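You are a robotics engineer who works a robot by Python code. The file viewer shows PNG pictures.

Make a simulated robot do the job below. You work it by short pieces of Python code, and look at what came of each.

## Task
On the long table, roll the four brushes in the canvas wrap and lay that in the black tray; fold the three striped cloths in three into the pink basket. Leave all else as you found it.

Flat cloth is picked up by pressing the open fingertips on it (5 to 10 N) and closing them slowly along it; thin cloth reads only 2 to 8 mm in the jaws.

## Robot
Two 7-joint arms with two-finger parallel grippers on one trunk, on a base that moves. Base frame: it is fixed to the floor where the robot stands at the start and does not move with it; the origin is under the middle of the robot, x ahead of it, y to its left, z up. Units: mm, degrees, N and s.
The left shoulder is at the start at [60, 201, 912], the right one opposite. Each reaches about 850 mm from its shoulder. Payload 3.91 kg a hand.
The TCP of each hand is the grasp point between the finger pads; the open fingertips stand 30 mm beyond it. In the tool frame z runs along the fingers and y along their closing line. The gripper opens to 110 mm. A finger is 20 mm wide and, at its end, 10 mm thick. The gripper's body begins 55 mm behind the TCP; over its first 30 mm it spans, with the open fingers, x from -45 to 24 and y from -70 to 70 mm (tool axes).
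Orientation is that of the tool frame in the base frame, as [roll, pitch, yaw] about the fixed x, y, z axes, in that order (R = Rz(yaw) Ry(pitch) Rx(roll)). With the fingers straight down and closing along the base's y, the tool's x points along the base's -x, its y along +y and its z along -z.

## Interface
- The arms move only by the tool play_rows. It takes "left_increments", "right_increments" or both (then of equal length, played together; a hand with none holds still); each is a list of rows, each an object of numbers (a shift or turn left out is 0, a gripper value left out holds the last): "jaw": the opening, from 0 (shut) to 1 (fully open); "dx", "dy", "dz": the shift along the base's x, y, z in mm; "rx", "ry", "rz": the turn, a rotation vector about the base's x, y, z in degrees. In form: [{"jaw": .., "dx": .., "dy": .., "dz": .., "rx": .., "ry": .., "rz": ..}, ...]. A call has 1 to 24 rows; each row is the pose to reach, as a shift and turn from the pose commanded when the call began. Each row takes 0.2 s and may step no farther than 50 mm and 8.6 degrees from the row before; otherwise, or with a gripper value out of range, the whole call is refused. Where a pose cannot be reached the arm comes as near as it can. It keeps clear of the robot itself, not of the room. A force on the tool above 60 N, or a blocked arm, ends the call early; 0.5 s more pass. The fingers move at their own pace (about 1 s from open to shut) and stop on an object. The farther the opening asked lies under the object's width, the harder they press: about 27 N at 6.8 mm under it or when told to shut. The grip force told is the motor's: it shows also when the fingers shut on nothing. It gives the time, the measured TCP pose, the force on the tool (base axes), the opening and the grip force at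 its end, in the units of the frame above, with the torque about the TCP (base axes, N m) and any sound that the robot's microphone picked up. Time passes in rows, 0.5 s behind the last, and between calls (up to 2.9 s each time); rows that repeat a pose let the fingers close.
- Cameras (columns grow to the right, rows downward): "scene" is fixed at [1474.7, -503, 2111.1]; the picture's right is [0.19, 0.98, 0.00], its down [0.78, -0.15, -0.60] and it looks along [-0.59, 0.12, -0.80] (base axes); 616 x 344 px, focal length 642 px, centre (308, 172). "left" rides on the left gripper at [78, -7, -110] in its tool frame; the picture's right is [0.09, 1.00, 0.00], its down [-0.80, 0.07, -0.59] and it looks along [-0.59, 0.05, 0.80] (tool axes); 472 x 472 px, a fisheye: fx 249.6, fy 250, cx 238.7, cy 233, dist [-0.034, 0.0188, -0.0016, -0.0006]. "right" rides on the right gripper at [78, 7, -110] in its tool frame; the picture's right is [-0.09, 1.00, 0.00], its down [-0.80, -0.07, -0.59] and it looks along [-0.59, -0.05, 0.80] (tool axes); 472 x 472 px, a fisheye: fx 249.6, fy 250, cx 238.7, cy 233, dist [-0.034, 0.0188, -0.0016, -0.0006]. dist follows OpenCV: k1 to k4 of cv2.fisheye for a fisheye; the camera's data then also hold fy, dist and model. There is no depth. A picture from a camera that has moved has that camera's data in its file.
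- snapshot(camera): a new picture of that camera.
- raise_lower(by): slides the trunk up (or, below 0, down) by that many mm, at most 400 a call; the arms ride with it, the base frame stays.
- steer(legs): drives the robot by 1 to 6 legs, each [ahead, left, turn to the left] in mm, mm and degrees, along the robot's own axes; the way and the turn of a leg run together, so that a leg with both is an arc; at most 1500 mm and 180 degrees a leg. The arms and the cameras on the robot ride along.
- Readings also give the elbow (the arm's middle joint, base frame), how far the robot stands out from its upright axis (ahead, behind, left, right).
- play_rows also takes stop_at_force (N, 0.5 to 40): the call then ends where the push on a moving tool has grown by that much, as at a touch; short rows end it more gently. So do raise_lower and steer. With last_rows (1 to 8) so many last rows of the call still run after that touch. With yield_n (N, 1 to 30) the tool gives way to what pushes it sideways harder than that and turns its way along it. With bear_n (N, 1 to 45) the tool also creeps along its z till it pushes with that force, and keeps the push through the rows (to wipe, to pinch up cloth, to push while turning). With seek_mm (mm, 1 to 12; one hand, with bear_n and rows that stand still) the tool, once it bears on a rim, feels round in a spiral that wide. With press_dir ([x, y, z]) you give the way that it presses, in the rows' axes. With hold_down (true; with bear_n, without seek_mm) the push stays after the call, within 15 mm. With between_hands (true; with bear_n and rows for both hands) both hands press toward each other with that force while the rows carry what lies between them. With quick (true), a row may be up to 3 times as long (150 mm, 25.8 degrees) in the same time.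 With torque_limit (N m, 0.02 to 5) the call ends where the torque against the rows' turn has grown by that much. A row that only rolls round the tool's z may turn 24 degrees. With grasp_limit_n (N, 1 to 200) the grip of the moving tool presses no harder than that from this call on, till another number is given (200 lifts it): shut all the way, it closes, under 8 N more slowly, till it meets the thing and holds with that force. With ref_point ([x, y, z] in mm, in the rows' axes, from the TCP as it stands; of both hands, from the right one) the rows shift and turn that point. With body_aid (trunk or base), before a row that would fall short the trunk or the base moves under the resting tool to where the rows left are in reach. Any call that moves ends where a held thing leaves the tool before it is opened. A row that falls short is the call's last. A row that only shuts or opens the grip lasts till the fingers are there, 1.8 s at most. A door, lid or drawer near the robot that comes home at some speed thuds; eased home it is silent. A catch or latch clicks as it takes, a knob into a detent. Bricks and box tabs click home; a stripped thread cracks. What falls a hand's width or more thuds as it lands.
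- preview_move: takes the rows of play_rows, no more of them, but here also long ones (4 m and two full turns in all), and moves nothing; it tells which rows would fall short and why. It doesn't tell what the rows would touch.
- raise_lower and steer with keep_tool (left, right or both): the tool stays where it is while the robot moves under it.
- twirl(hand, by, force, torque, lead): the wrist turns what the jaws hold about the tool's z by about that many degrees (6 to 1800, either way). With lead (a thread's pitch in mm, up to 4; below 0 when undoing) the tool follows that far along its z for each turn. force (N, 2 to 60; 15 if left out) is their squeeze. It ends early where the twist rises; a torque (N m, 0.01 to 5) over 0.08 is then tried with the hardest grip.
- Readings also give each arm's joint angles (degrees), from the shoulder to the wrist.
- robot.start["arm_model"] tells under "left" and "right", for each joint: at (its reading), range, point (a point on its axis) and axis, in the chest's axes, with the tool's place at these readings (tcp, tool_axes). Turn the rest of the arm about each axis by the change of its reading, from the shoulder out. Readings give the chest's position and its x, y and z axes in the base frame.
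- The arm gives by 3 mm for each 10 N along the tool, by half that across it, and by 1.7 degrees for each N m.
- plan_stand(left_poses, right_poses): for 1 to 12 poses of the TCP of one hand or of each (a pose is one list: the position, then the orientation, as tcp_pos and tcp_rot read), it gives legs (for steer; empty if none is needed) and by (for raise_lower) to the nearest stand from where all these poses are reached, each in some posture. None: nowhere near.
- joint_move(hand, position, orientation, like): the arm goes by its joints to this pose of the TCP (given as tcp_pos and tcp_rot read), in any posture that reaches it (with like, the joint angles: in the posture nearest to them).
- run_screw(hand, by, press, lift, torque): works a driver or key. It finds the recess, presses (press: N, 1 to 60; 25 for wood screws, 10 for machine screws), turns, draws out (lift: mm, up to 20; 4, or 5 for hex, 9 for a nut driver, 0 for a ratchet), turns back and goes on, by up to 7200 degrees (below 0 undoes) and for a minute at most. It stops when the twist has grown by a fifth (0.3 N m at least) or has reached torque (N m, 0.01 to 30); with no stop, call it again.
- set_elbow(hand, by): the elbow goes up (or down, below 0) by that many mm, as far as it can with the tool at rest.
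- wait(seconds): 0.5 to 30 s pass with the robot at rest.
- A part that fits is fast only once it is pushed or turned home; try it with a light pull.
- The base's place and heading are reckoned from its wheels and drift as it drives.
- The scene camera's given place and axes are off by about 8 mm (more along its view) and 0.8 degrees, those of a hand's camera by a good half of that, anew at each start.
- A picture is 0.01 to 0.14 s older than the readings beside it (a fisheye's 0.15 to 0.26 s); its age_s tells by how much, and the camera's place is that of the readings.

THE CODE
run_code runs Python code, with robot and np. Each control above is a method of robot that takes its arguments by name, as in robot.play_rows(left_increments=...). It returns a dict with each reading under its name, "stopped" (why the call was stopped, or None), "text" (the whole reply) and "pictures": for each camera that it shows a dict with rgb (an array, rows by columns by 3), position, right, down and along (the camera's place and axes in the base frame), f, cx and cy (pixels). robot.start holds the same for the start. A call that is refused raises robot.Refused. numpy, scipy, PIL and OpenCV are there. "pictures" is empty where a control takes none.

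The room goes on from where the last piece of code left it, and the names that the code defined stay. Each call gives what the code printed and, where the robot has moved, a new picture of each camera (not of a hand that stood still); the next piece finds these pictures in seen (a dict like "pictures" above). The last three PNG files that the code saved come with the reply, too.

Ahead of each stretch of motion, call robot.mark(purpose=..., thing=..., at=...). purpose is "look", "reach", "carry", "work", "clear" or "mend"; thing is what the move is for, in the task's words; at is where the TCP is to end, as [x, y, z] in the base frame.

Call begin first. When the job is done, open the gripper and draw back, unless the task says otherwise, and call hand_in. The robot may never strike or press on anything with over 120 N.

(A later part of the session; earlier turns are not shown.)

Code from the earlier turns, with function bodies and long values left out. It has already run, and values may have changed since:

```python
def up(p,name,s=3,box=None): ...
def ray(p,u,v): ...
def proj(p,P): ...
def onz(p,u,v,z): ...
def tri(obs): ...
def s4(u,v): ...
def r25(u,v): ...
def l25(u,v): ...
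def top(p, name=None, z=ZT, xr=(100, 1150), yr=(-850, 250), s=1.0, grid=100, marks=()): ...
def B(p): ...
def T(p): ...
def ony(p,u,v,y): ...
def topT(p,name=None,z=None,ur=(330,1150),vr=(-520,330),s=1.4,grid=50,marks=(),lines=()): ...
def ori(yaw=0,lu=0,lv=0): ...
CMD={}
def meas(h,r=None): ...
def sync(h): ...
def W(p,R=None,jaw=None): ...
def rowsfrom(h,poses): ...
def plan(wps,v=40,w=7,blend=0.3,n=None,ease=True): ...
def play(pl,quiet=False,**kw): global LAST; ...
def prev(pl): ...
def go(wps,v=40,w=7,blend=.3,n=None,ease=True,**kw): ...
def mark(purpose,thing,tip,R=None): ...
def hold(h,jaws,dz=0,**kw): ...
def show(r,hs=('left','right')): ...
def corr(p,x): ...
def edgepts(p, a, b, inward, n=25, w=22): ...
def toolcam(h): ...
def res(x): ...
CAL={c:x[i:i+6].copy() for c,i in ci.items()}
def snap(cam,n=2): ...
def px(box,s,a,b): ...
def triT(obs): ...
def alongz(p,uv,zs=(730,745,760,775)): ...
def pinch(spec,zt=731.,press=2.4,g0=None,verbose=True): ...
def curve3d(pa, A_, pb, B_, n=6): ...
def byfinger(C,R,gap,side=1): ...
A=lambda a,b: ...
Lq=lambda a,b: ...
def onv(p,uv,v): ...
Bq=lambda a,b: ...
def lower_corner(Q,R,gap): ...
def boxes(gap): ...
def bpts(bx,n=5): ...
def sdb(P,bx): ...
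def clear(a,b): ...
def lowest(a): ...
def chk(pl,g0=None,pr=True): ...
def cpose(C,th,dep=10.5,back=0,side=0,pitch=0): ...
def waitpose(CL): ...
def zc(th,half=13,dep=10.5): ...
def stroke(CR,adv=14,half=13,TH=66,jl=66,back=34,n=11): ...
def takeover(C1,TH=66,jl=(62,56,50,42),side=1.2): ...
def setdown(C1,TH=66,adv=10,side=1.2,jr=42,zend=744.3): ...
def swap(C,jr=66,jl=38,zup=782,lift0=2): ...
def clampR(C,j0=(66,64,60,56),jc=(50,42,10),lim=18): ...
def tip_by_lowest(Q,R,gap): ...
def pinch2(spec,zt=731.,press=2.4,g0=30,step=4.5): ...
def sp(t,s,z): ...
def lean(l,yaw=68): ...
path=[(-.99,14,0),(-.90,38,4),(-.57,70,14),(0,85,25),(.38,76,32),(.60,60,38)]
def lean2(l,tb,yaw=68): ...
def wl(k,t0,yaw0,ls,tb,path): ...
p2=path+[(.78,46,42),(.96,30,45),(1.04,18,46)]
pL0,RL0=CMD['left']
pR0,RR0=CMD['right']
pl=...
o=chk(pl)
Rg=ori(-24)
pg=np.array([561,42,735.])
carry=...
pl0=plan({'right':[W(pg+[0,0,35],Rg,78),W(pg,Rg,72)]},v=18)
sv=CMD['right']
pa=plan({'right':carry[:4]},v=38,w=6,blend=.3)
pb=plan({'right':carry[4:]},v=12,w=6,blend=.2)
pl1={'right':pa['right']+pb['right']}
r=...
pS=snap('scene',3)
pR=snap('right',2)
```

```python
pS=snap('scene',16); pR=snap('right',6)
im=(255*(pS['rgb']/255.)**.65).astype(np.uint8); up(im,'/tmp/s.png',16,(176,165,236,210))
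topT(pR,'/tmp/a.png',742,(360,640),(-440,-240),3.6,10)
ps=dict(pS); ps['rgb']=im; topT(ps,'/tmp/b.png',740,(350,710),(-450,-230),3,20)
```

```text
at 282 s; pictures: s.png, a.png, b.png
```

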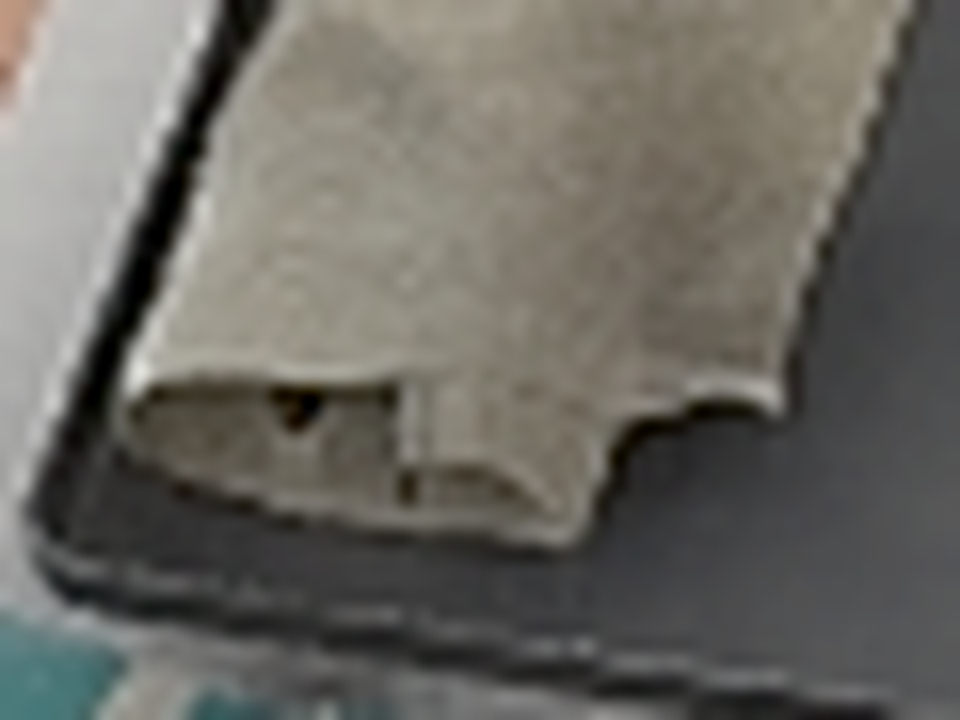

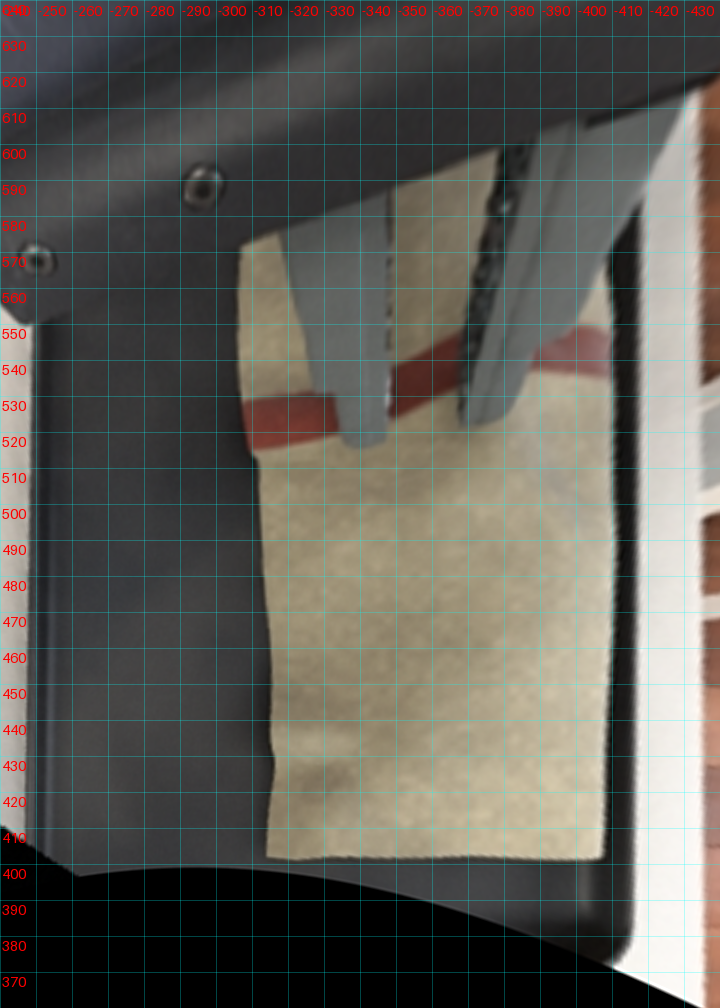

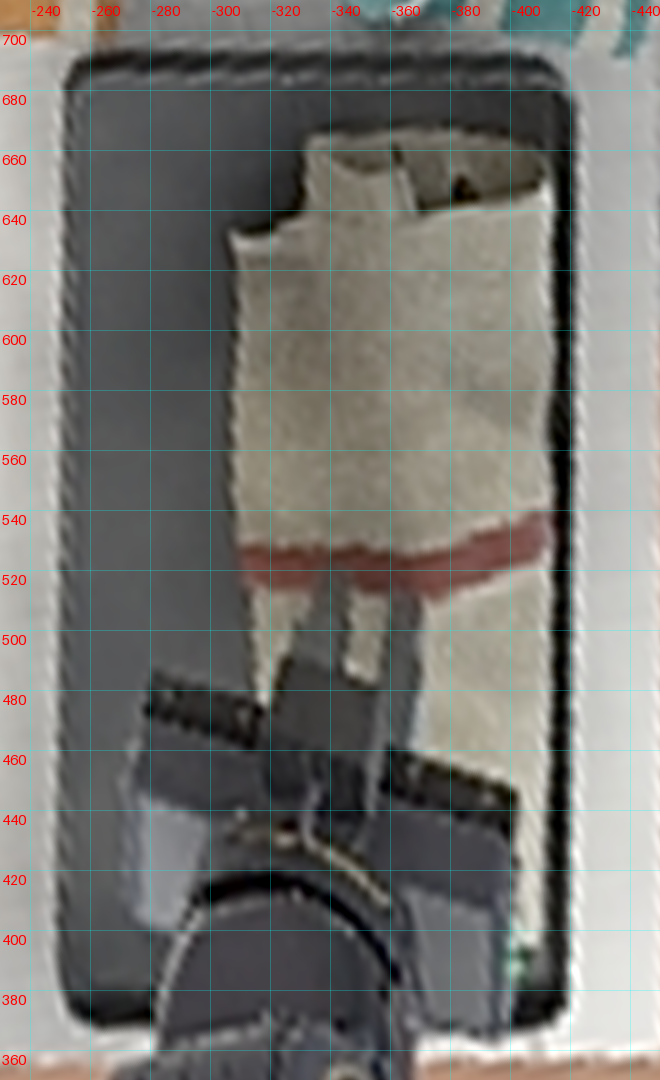

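```python
sync('right'); Rl=ori(0,0,25); yl=Rl.apply([0,1,0])
def lf(Q,g=66): return np.array(Q,float)-(g/2+9)*yl
mark('mend','canvas wrap',lf([530,-305,735]),Rl)
p0=CMD['right'][0]
r=play({'right':[(p0+[2,-4,8],Rl,30),(lf([528,-333,756]),Rl,55),(lf([530,-336,751]),Rl,66),(lf([530,-336,748]),Rl,66)]},grasp_limit_n=200,quiet=True)
r=play({'right':[(lf([530,-336,z]),Rl,None) for z in (744,740,736,734,732.5)]},stop_at_force=3)
Q=CMD['right'][0]+42*yl; print('contact',Q)
if Q[2]<740:
    r=play({'right':[(lf(Q+[0,s,-1.]),Rl,None) for s in (2,8,17,26,32,34)]})
pS=snap('scene',6); pR=snap('right',2)
im=(255*(pS['rgb']/255.)**.65).astype(np.uint8); up(im,'/tmp/s.png',7,(160,90,290,225)); topT(pR,'/tmp/a.png',742,(360,640),(-440,-240),3.6,10)
```

```text
L tip [400.4 189.2 839.8] lean [-4.4  0.1] F [0.2 0.1 0. ] gap 29.1 g 0.0 j [0, 38, 42, 97, -45, 70, 38]
R tip [ 530.4 -373.1  753.8] lean [ 0.2 24.8] F [0.1 0.4 0.9] gap 66.6 g 0.1 j [52, 26, 25, 100, -64, 61, 29]
  | stopped in row 5 (right hand): the force on the tool changed by as much as was asked; the commanded pose now lies on the row's line, as far along as the tool got
contact [ 530.35887691 -334.98870166  736.01687457]
L tip [400.3 189.3 839.8] lean [-4.4  0.1] F [ 0.3 -0.2  0.1] gap 29.1 g 0.0 j [0, 38, 42, 97, -45, 70, 38]
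R tip [ 529.6 -339.3  753.7] lean [-0.3 25.2] F [-0.3 -0.6  2.2] gap 66.2 g 0.1 j [47, 26, 25, 102, -65, 63, 35]
at 287 s; pictures: scene, right, s.png, a.png
```

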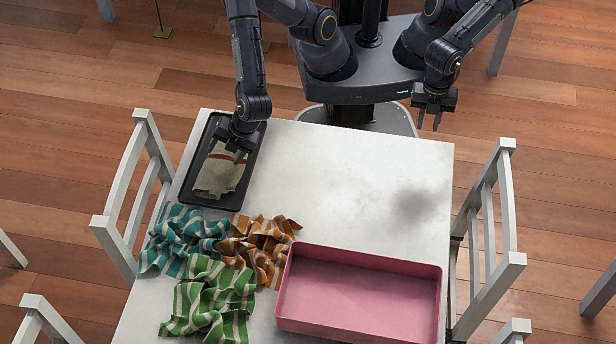

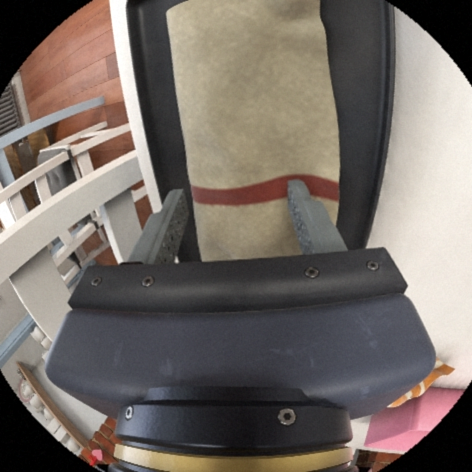

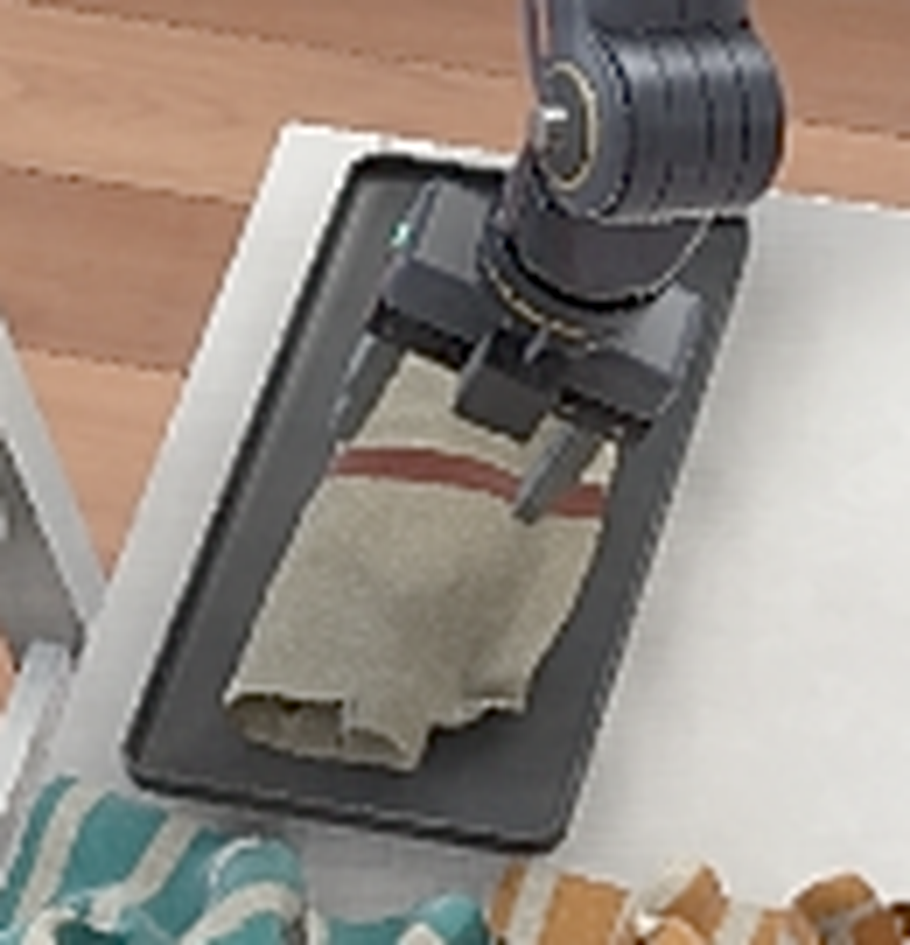

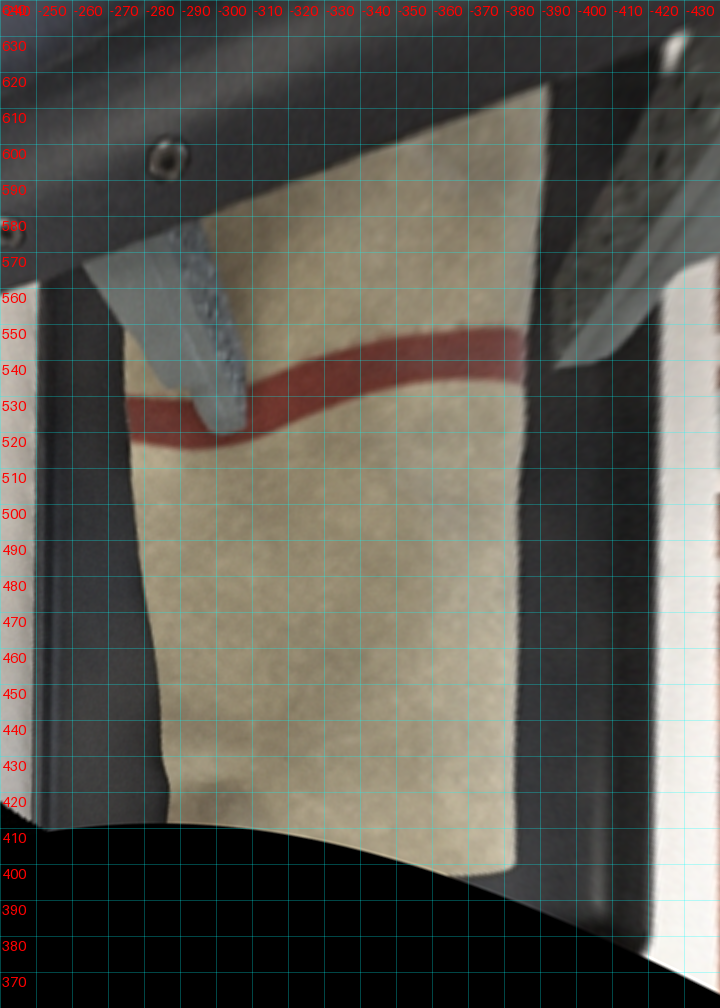

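```python
sync('right'); p0=CMD['right'][0]; Rg=ori(0); pg=np.array([540,-351,738.])
pl0={'right':[(p0+[1,-2,4],ori(0,0,21),70),(p0+[5,-6,1],ori(0,0,14),76),(pg+[-2,0,9],ori(0,0,7),78),(pg+[0,0,2.5],ori(0,0,1.5),78),(pg,Rg,78)]}
pe=np.array([531,-47,735.]); Re=ori(-15)
carry=[W(pg+[0,-3,30],Rg),W(pg+[0,30,66],ori(-2)),W([538,-60,806],ori(-13)),W(pe+[9,34,50],Re),W(pe+[6,22,22],Re),W(pe+[1,4,5],Re),W(pe,Re)]
sv=CMD['right']; CMD['right']=(pg,Rg); pl1=plan({'right':carry},v=32,w=6,blend=.25); CMD['right']=sv
r=prev({'right':pl0['right']+pl1['right']}); print(len(pl1['right']))
if 'every row' in r['text']:
    mark('mend','canvas wrap',pe,Re)
    r=play(pl0)
    if abs(r['right_force'][2])<4:
        r=play({'right':[(pg+[0,-.5*i,0],Rg,j) for i,j in enumerate((64,50,0))]},grasp_limit_n=22)
        if 15<r['right_finger_gap']<60:
            r=play({'right':pl1['right'][:-2]})
            if not r['stopped']:
                r=play({'right':pl1['right'][-2:]},stop_at_force=5)
                p,R=CMD['right']
                r=play({'right':[(p+[0,0,.5],R,46)]},grasp_limit_n=200,quiet=True)
                r=go({'right':[W(p+[0,0,35],R,52),W(p+[45,10,75],ori(10),40)]},v=25)
pS=snap('scene',4); pR=snap('right',2)
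up(pS,'/tmp/s.png',6,(250,110,390,240)); up(pR,'/tmp/r.png',3,(80,0,400,290))
```

```text
preview 21 rows: every row is in reach
16
L tip [400.5 189.  839.8] lean [-4.4  0.1] F [ 0.3 -0.1 -0.1] gap 29.1 g 0.0 j [0, 38, 42, 97, -45, 70, 38]
R tip [ 540.8 -351.6  736.7] lean [ 0.  -0.1] F [-0.5  0.1  0. ] gap 78.4 g 0.1 j [65, 28, 33, 92, -37, 57, 3]
L tip [400.3 188.9 839.8] lean [-4.4  0.1] F [ 0.3 -0.2  0.2] gap 29.1 g 0.0 j [0, 38, 42, 97, -45, 70, 38]
R tip [ 540.1 -351.8  737.4] lean [ 0.3 -0.3] F [-0.1  1.1  1.5] gap 48.6 g 22.1 j [65, 28, 33, 91, -37, 57, 2]
L tip [400.2 189.4 839.9] lean [-4.4  0.1] F [ 0.4 -0.1  0.2] gap 29.1 g 0.1 j [0, 38, 42, 98, -45, 70, 38]
R tip [536.6 -25.7 757.7] lean [-0.2 -0. ] F [-0.1 -0.1 -1. ] gap 48.6 g 22.2 j [22, 38, 34, 96, -46, 63, 69]
L tip [400.3 189.6 839.7] lean [-4.4  0.1] F [ 0.4 -0.3  0.2] gap 29.1 g 0.0 j [0, 38, 42, 98, -45, 70, 38]
R tip [534.9 -31.7 752.1] lean [-0.  -0.1] F [ 0.5  8.2 -4. ] gap 49.3 g 24.9 j [23, 38, 33, 97, -46, 62, 68]
  | stopped in row 1 (right hand): the force on the tool changed by as much as was asked; the commanded pose now lies on the row's line, as far along as the tool got
L tip [400.3 189.6 839.7] lean [-4.4  0.1] F [0.3 0.1 0. ] gap 29.1 g 0.0 j [0, 38, 42, 98, -45, 70, 38]
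R tip [580.5 -21.3 825.8] lean [ 0.  -0.1] F [-0.5  0.7 -0.5] gap 40.3 g 0.0 j [22, 39, 40, 81, -45, 77, 38]
at 298 s; pictures: scene, right, s.png, r.png
```

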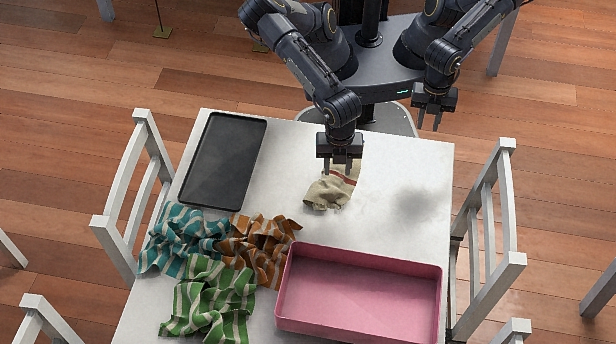

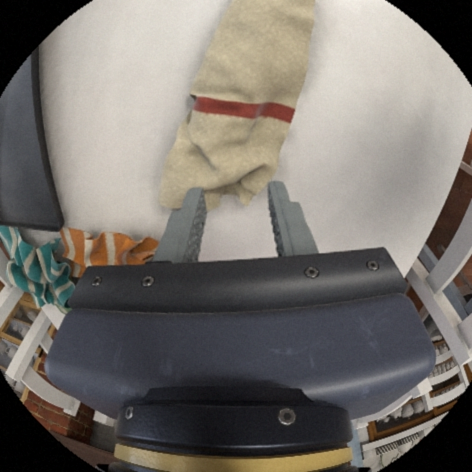

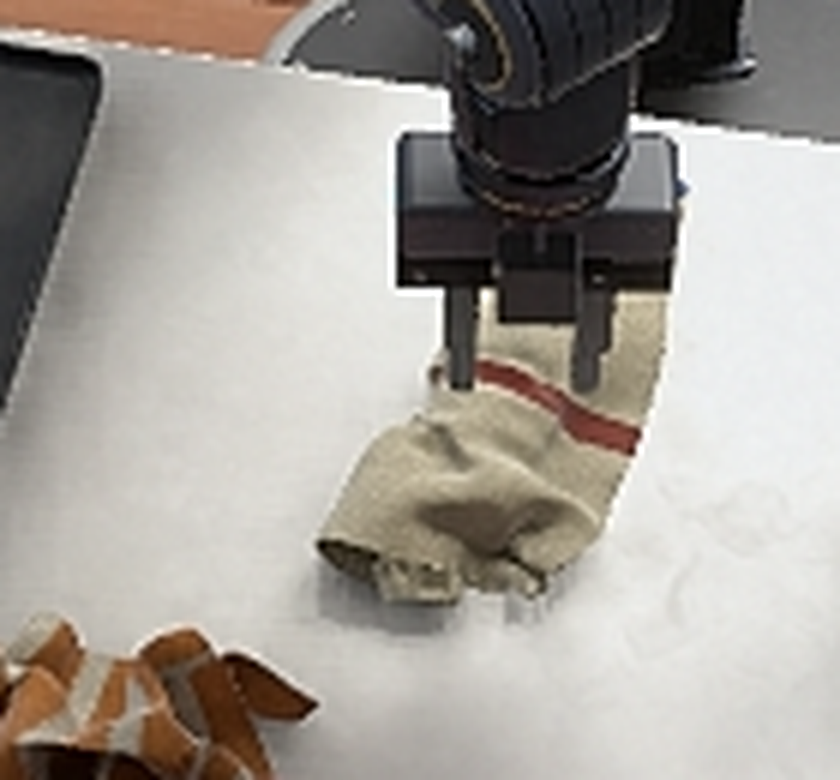

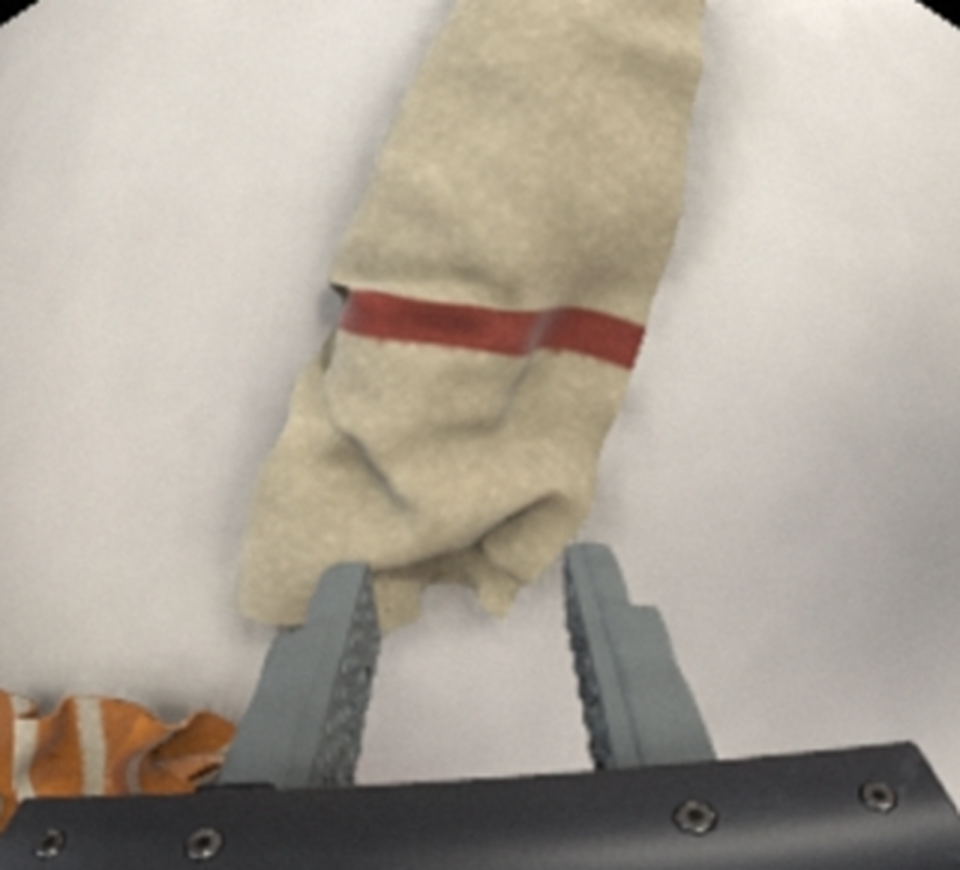

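```python
pS=snap('scene',12); pR=snap('right',4); pL=snap('left',4)
up(pL,'/tmp/l.png',5,(20,110,200,280))
topT(pS,'/tmp/b.png',735,(350,700),(-170,90),3,20); topT(pR,'/tmp/a.png',738,(400,700),(-170,90),3.4,10)
```

```text
at 298 s; pictures: l.png, b.png, a.png
```

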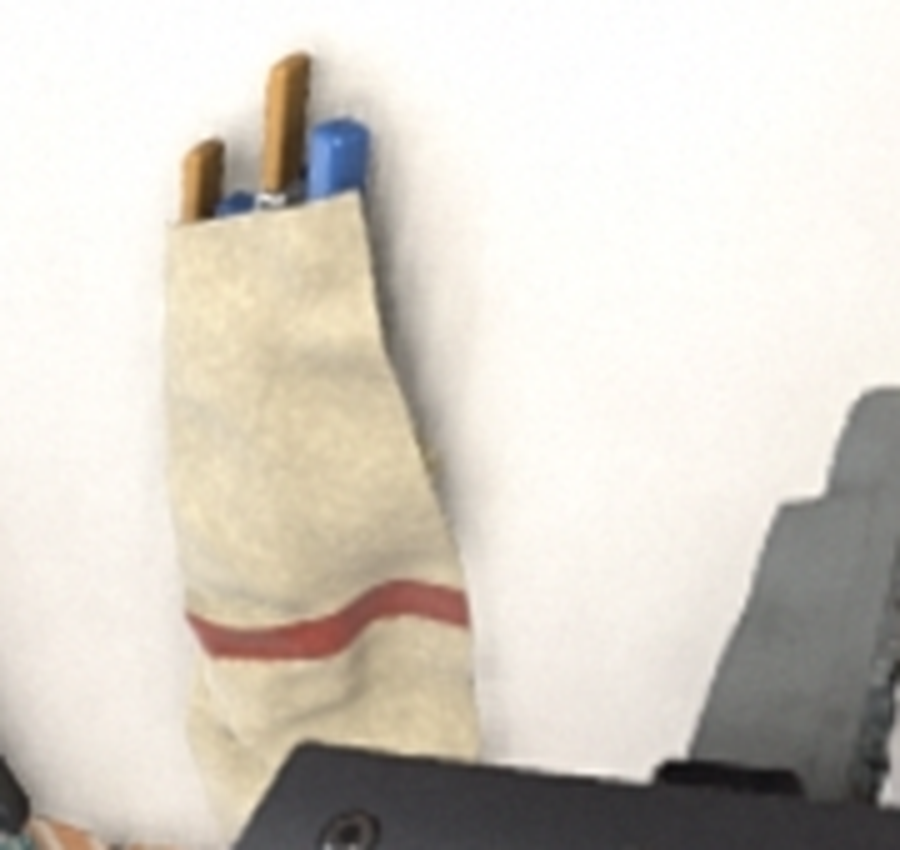

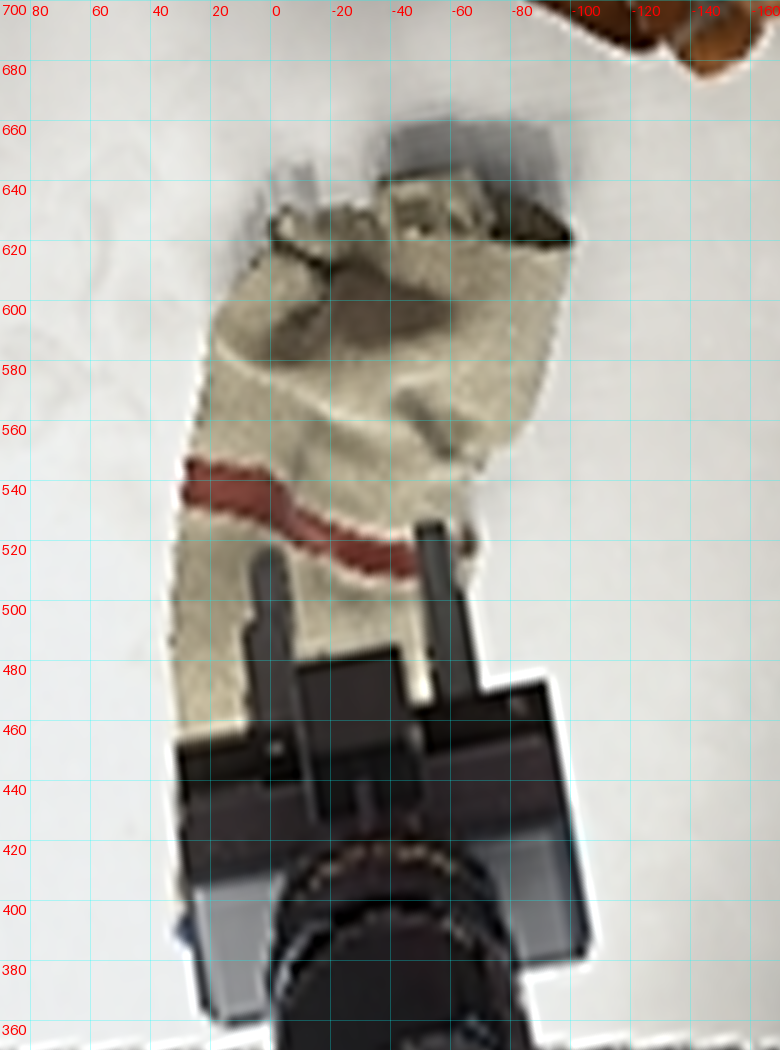

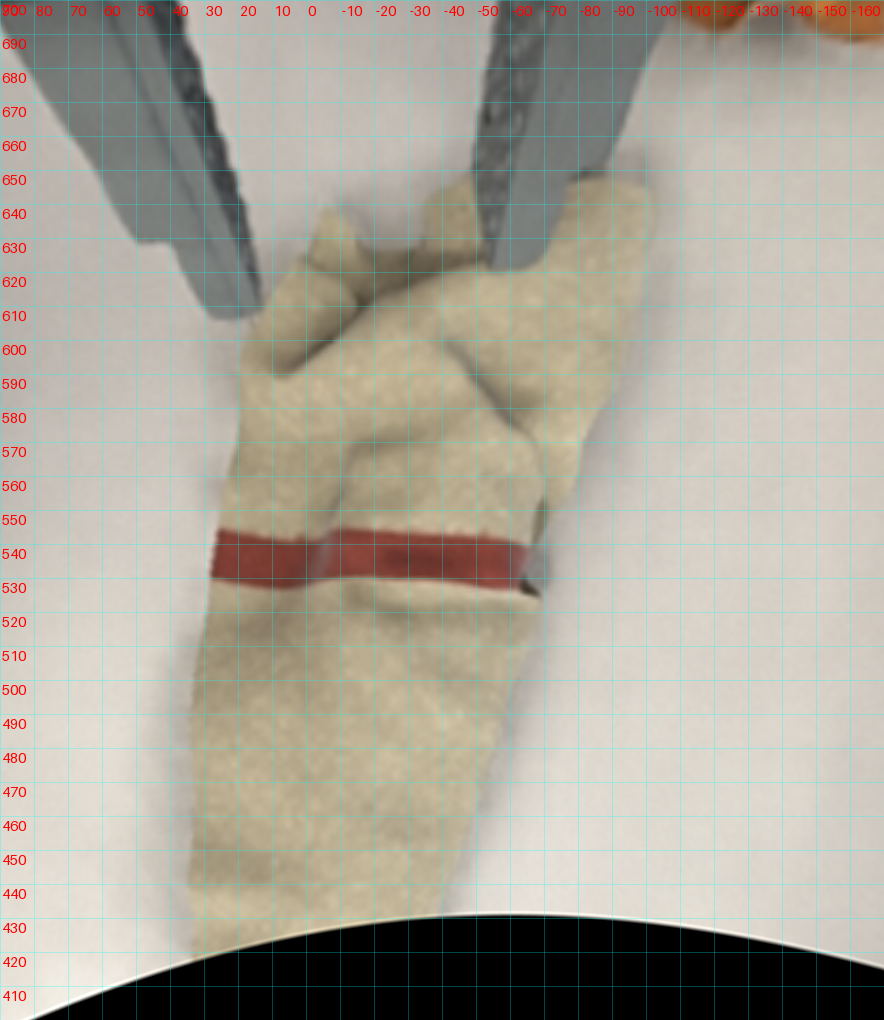

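```python
sync('left'); sync('right')
RLa=ori(-90); RRa=ori(-98)
mark('mend','canvas wrap',[436,30,745],RLa)
pl=plan({'left':[W([420,110,825],ori(-45),30),W([428,32,785],RLa,30)],'right':[W([585,5,815],ori(-45),30),W([578,22,778],RRa,30)]},v=30,w=8.2,blend=.4)
o=chk(pl); r=prev(pl)
if 'every row' in r['text'] and o[:,0].min()>5:
    r=play(pl)
    pR=snap('right',3); pL=snap('left',3); pS=snap('scene',6)
    up(pR,'/tmp/a.png',3.4,(50,100,340,280)); up(pL,'/tmp/c.png',3.4,(130,100,420,280)); up(pS,'/tmp/s.png',7,(280,120,390,230))
```

```text
clear [138, 115, 99, 82, 74, 66, 52, 35, 29, 29, 46, 29, 30, 29, 27] 
 lowL [838, 836, 834, 832, 830, 828, 825, 821, 815, 809, 803, 797, 791, 787, 785] 
 lowR [825, 823, 822, 820, 819, 817, 815, 811, 806, 800, 795, 789, 784, 780, 778]
preview 15 rows: every row is in reach
L tip [427.8  31.7 785.4] lean [-0.  -0.1] F [-0.1  0.3  0.3] gap 29.1 g 0.0 j [-15, 64, 52, 83, -59, 80, -31]
R tip [577.9  21.9 778.5] lean [0.4 0. ] F [-0.4  0.1 -0.3] gap 30.4 g 0.1 j [5, 42, 17, 80, -34, 66, 143]
at 301 s; pictures: scene, right, left, a.png, c.png, s.png
```

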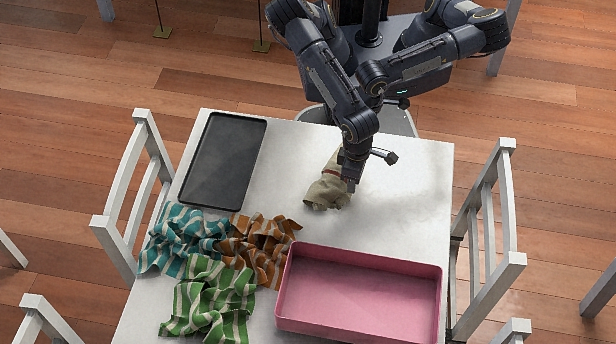

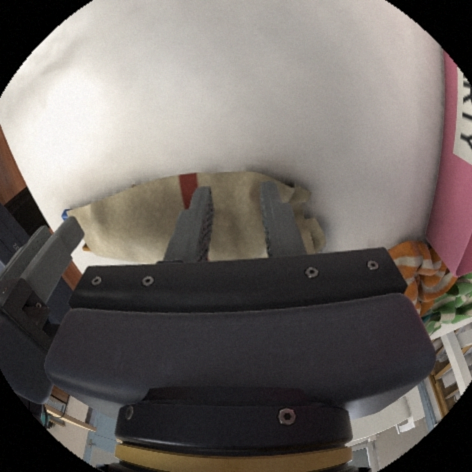

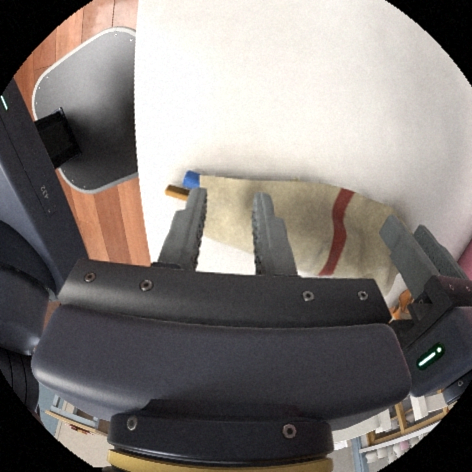

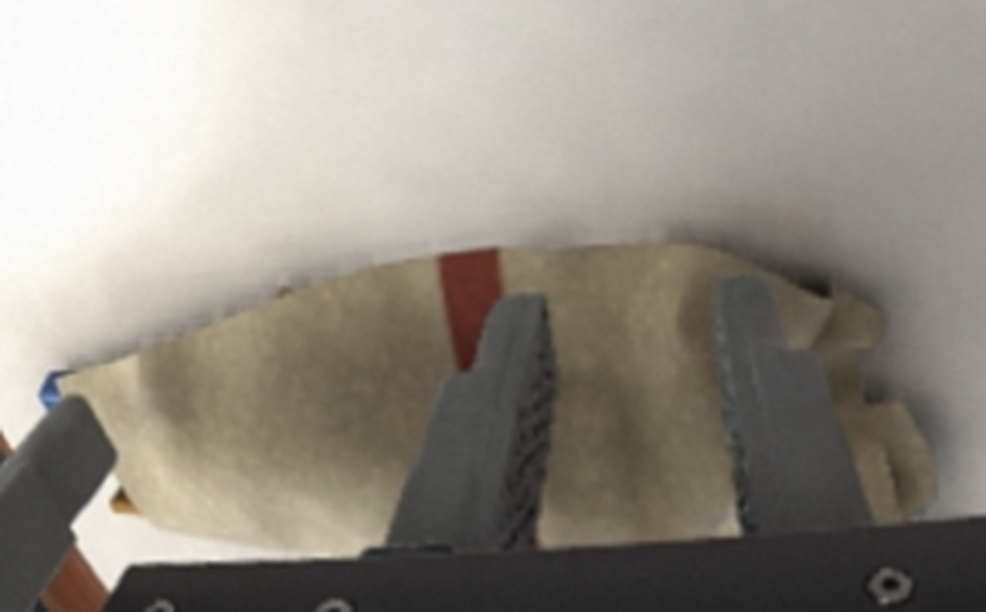

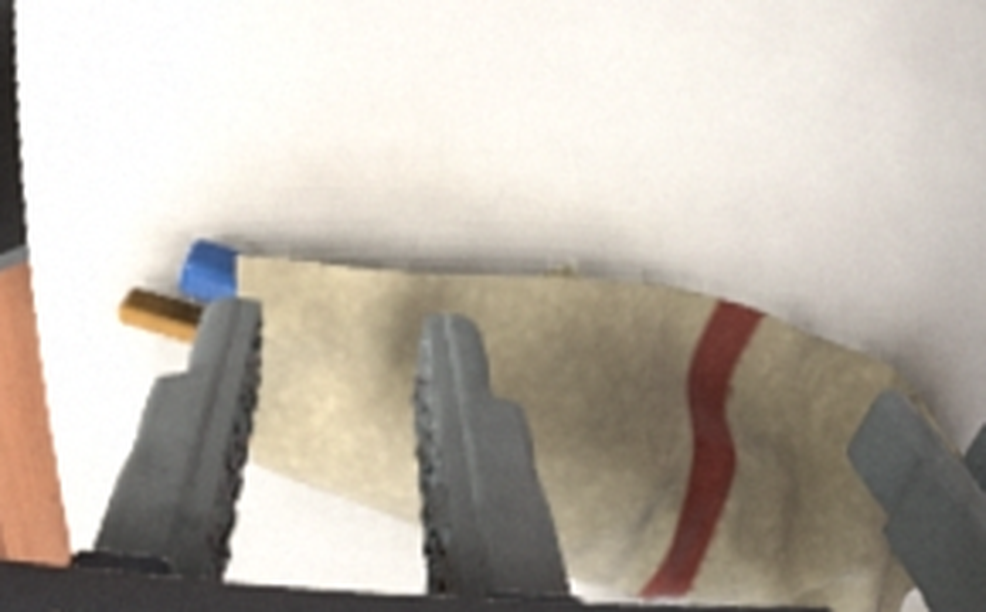

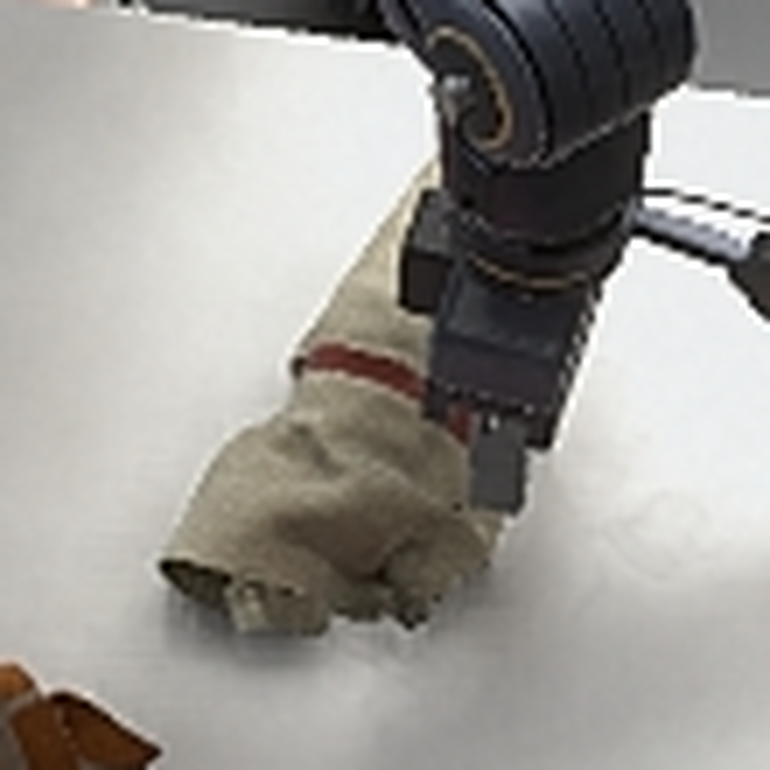

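```python
Lq=lambda a,b:(pL,px((130,100),3.4,a,b)); Rq_=lambda a,b:(pR,px((50,100),3.4,a,b))
print('corner',triT([Lq(237,256),Rq_(58,378)]))
print('stripe near',triT([Lq(722,302),Rq_(440,256)]),'far',triT([Lq(767,316),Rq_(498,248)]))
print('bump',triT([Lq(893,366),Rq_(700,245)]),'nub',triT([Lq(565,268),Rq_(288,289)]))
print('blue',[alongz(pL,Lq(*q)[1],(731,743)) for q in [(198,240),(182,275),(238,250)]])
for q in [(300,262),(400,272),(500,276),(620,283)]: print(q,alongz(pL,Lq(*q)[1],(731,738,745)))
for q in [(560,247),(640,244),(700,245),(760,268),(828,296),(885,320)]: print('R',q,alongz(pR,Rq_(*q)[1],(731,738,745)))
```

```text
corner (array([404.5,  31.3, 745. ]), [0.1, 0.1])
stripe near (array([530.6,  29.3, 736.9]), [0.0, 0.0]) far (array([545.3,  27.8, 737.7]), [0.2, 0.2])
bump (array([592. ,  20.4, 742.6]), [0.4, 0.4]) nub (array([486.1,  30.8, 733.2]), [0.2, 0.2])
blue [[[393.0, 29.0, 731.0], [395.0, 34.0, 743.0]], [[388.0, 19.0, 731.0], [391.0, 25.0, 743.0]], [[403.0, 27.0, 731.0], [404.0, 32.0, 743.0]]]
(300, 262) [[419.0, 25.0, 731.0], [419.0, 28.0, 738.0], [419.0, 31.0, 745.0]]
(400, 272) [[444.0, 24.0, 731.0], [444.0, 27.0, 738.0], [443.0, 30.0, 745.0]]
(500, 276) [[470.0, 26.0, 731.0], [469.0, 29.0, 738.0], [467.0, 32.0, 745.0]]
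(620, 283) [[503.0, 28.0, 731.0], [500.0, 31.0, 738.0], [497.0, 34.0, 745.0]]
R (560, 247) [[558.0, 22.0, 731.0], [560.0, 25.0, 738.0], [561.0, 27.0, 745.0]]
R (640, 244) [[578.0, 19.0, 731.0], [578.0, 21.0, 738.0], [579.0, 24.0, 745.0]]
R (700, 245) [[592.0, 15.0, 731.0], [592.0, 18.0, 738.0], [592.0, 21.0, 745.0]]
R (760, 268) [[605.0, 6.0, 731.0], [605.0, 9.0, 738.0], [604.0, 13.0, 745.0]]
R (828, 296) [[621.0, -5.0, 731.0], [620.0, -1.0, 738.0], [619.0, 2.0, 745.0]]
R (885, 320) [[636.0, -15.0, 731.0], [634.0, -11.0, 738.0], [633.0, -7.0, 745.0]]
at 301 s; pictures: none, as the robot has not moved
```

```python
def pinch3(spec,press=2.4,g0=30,step=4.5,**kw):
    "spec {hand:(u,v,z,R,side)}"
    pl={}
    for h,(u,v,zt,R,side) in spec.items():
        g=g0; js=list(np.linspace(g,13,max(3,int(round((g-13)/step))+1))[1:])+[0,0]
        gs=[g]+js[:-2]+[3]; gs[-2]=11
        pl[h]=[(byfinger([u,v,z],R,g,side),R,None) for z in (zt+2,zt-.8,zt-press)]+[(byfinger([u,v,zt-press-.02*(i+1)],R,gg,side),R,j) for i,(j,gg) in enumerate(zip(js,gs))]
    return pl
def cat(*pls): return {h:sum((p[h] for p in pls),[]) for h in pls[0]}
sync('left'); sync('right')
RLa=ori(-104); RRa=ori(-112)
pp=pinch3({'left':(431,17.5,744.,RLa,0),'right':(589,11,731.,RRa,-1)})
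pa=plan({'left':[W(pp['left'][0][0]+[0,0,9],RLa)],'right':[W(pp['right'][0][0]+[0,0,12],RRa)]},v=16,w=7)
pl=cat(pa,pp); o=chk(pl); r=prev(pl)
if 'every row' in r['text'] and o[:,0].min()>5:
    r=play(pl,grasp_limit_n=200)
    pR=snap('right',1); pL=snap('left',1); pS=snap('scene',2)
    up(pR,'/tmp/a.png',3.4,(50,100,340,280)); up(pL,'/tmp/c.png',3.4,(130,100,420,280)); up(pS,'/tmp/s.png',7,(280,120,390,230))
```

```text
clear [31, 37, 42, 45, 47, 47, 47, 47, 47, 45, 42, 40, 37, 33] 
 lowL [781, 772, 764, 758, 755, 746, 743, 742, 742, 742, 742, 742, 742, 741] 
 lowR [773, 764, 755, 748, 745, 733, 730, 729, 729, 729, 729, 729, 728, 728]
preview 14 rows: every row is in reach
L tip [431.   17.4 743.4] lean [0.1 0.5] F [0.3 0.1 7.2] gap 4.5 g 3.3 j [-15, 70, 51, 82, -63, 77, -43]
R tip [591.1  10.2 731.7] lean [-0.2  0.1] F [ 0.8 -0.   6.2] gap 1.6 g 0.4 j [6, 46, 13, 81, -35, 60, 156]
at 305 s; pictures: scene, right, left, a.png, c.png, s.png
```

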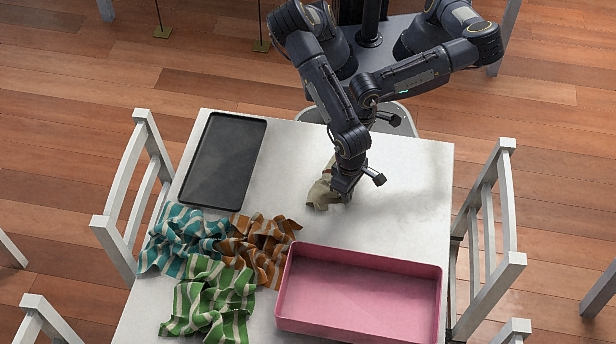

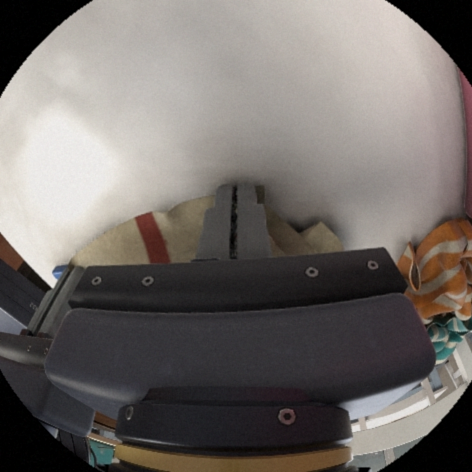

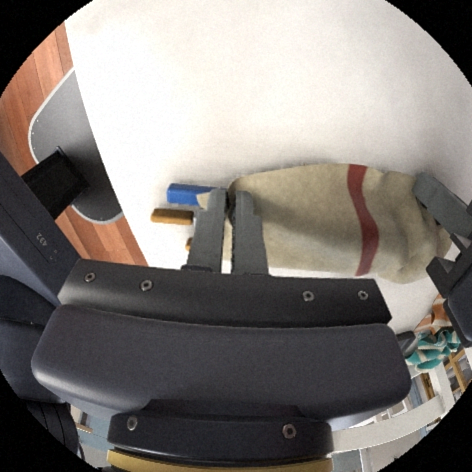

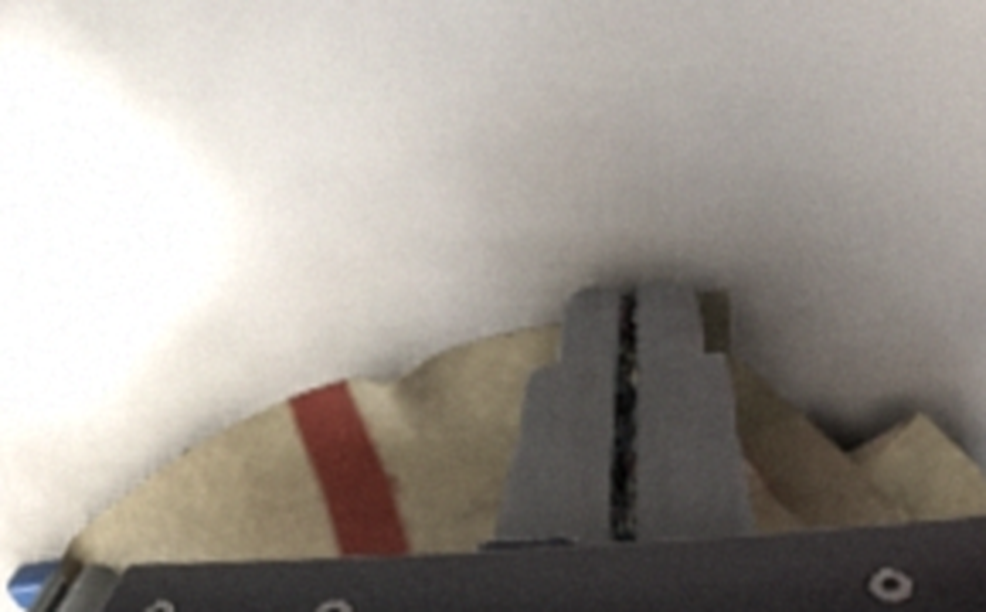

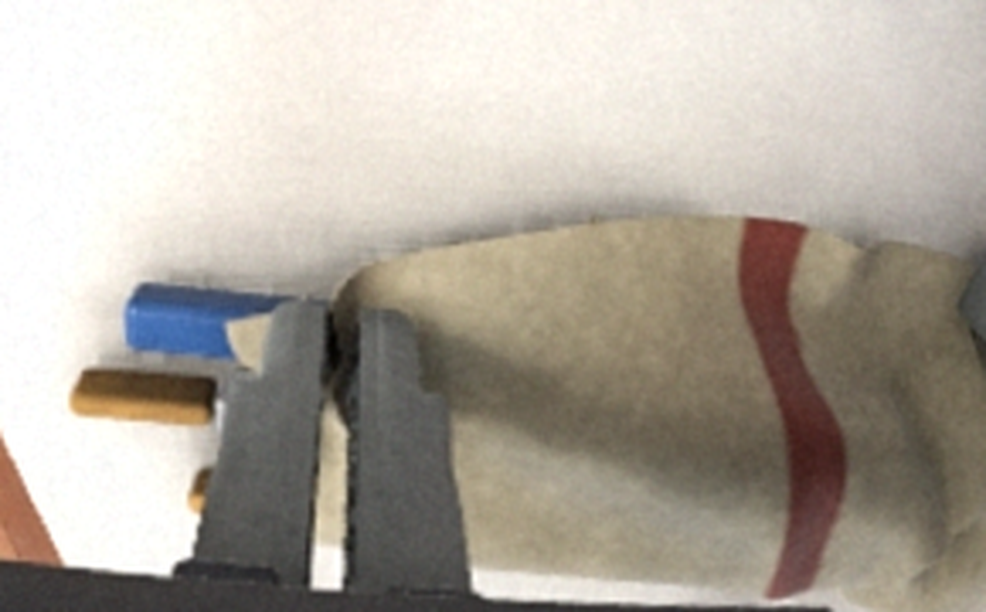

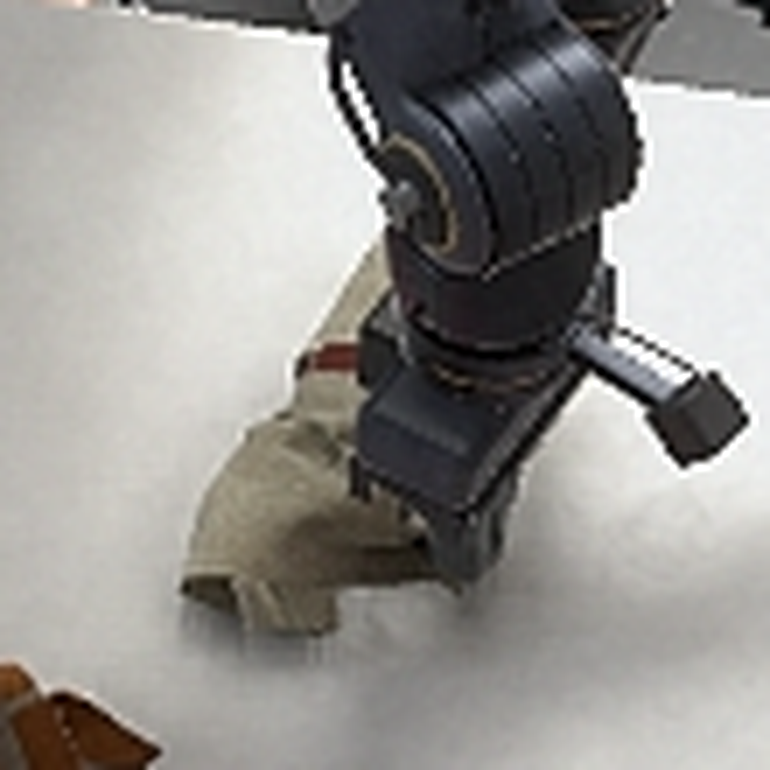

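```python
sync('left'); sync('right')
mark('mend','canvas wrap',[440,30,860],ori(-96))
pl=plan({'left':[W([432,17,765],ori(-103),0),W([440,28,850],ori(-98),0)],'right':[W([592,8,760],ori(-110),0),W([603,8,850],ori(-99),0)]},v=20,w=6,blend=.3)
r=prev(pl)
if 'every row' in r['text']:
    r=play(pl)
    pR=snap('right',2); pL=snap('left',2); pS=snap('scene',2)
    up(pR,'/tmp/a.png',3.4,(50,100,340,280)); up(pL,'/tmp/c.png',3.4,(130,100,420,280)); up(pS,'/tmp/s.png',7,(280,120,390,230))
```

```text
preview 8 rows: every row is in reach
L tip [440.3  28.5 848.3] lean [-0.1 -0.3] F [ 0.1 -0.3 -0.3] gap 1.9 g 27.0 j [-18, 62, 55, 74, -56, 88, -42]
R tip [601.7   7.8 847.2] lean [ 0.1 -0.3] F [-0.2  0.2 -0.1] gap 0.0 g 20.7 j [5, 39, 19, 71, -32, 77, 139]
at 308 s; pictures: scene, right, left, a.png, c.png, s.png
```

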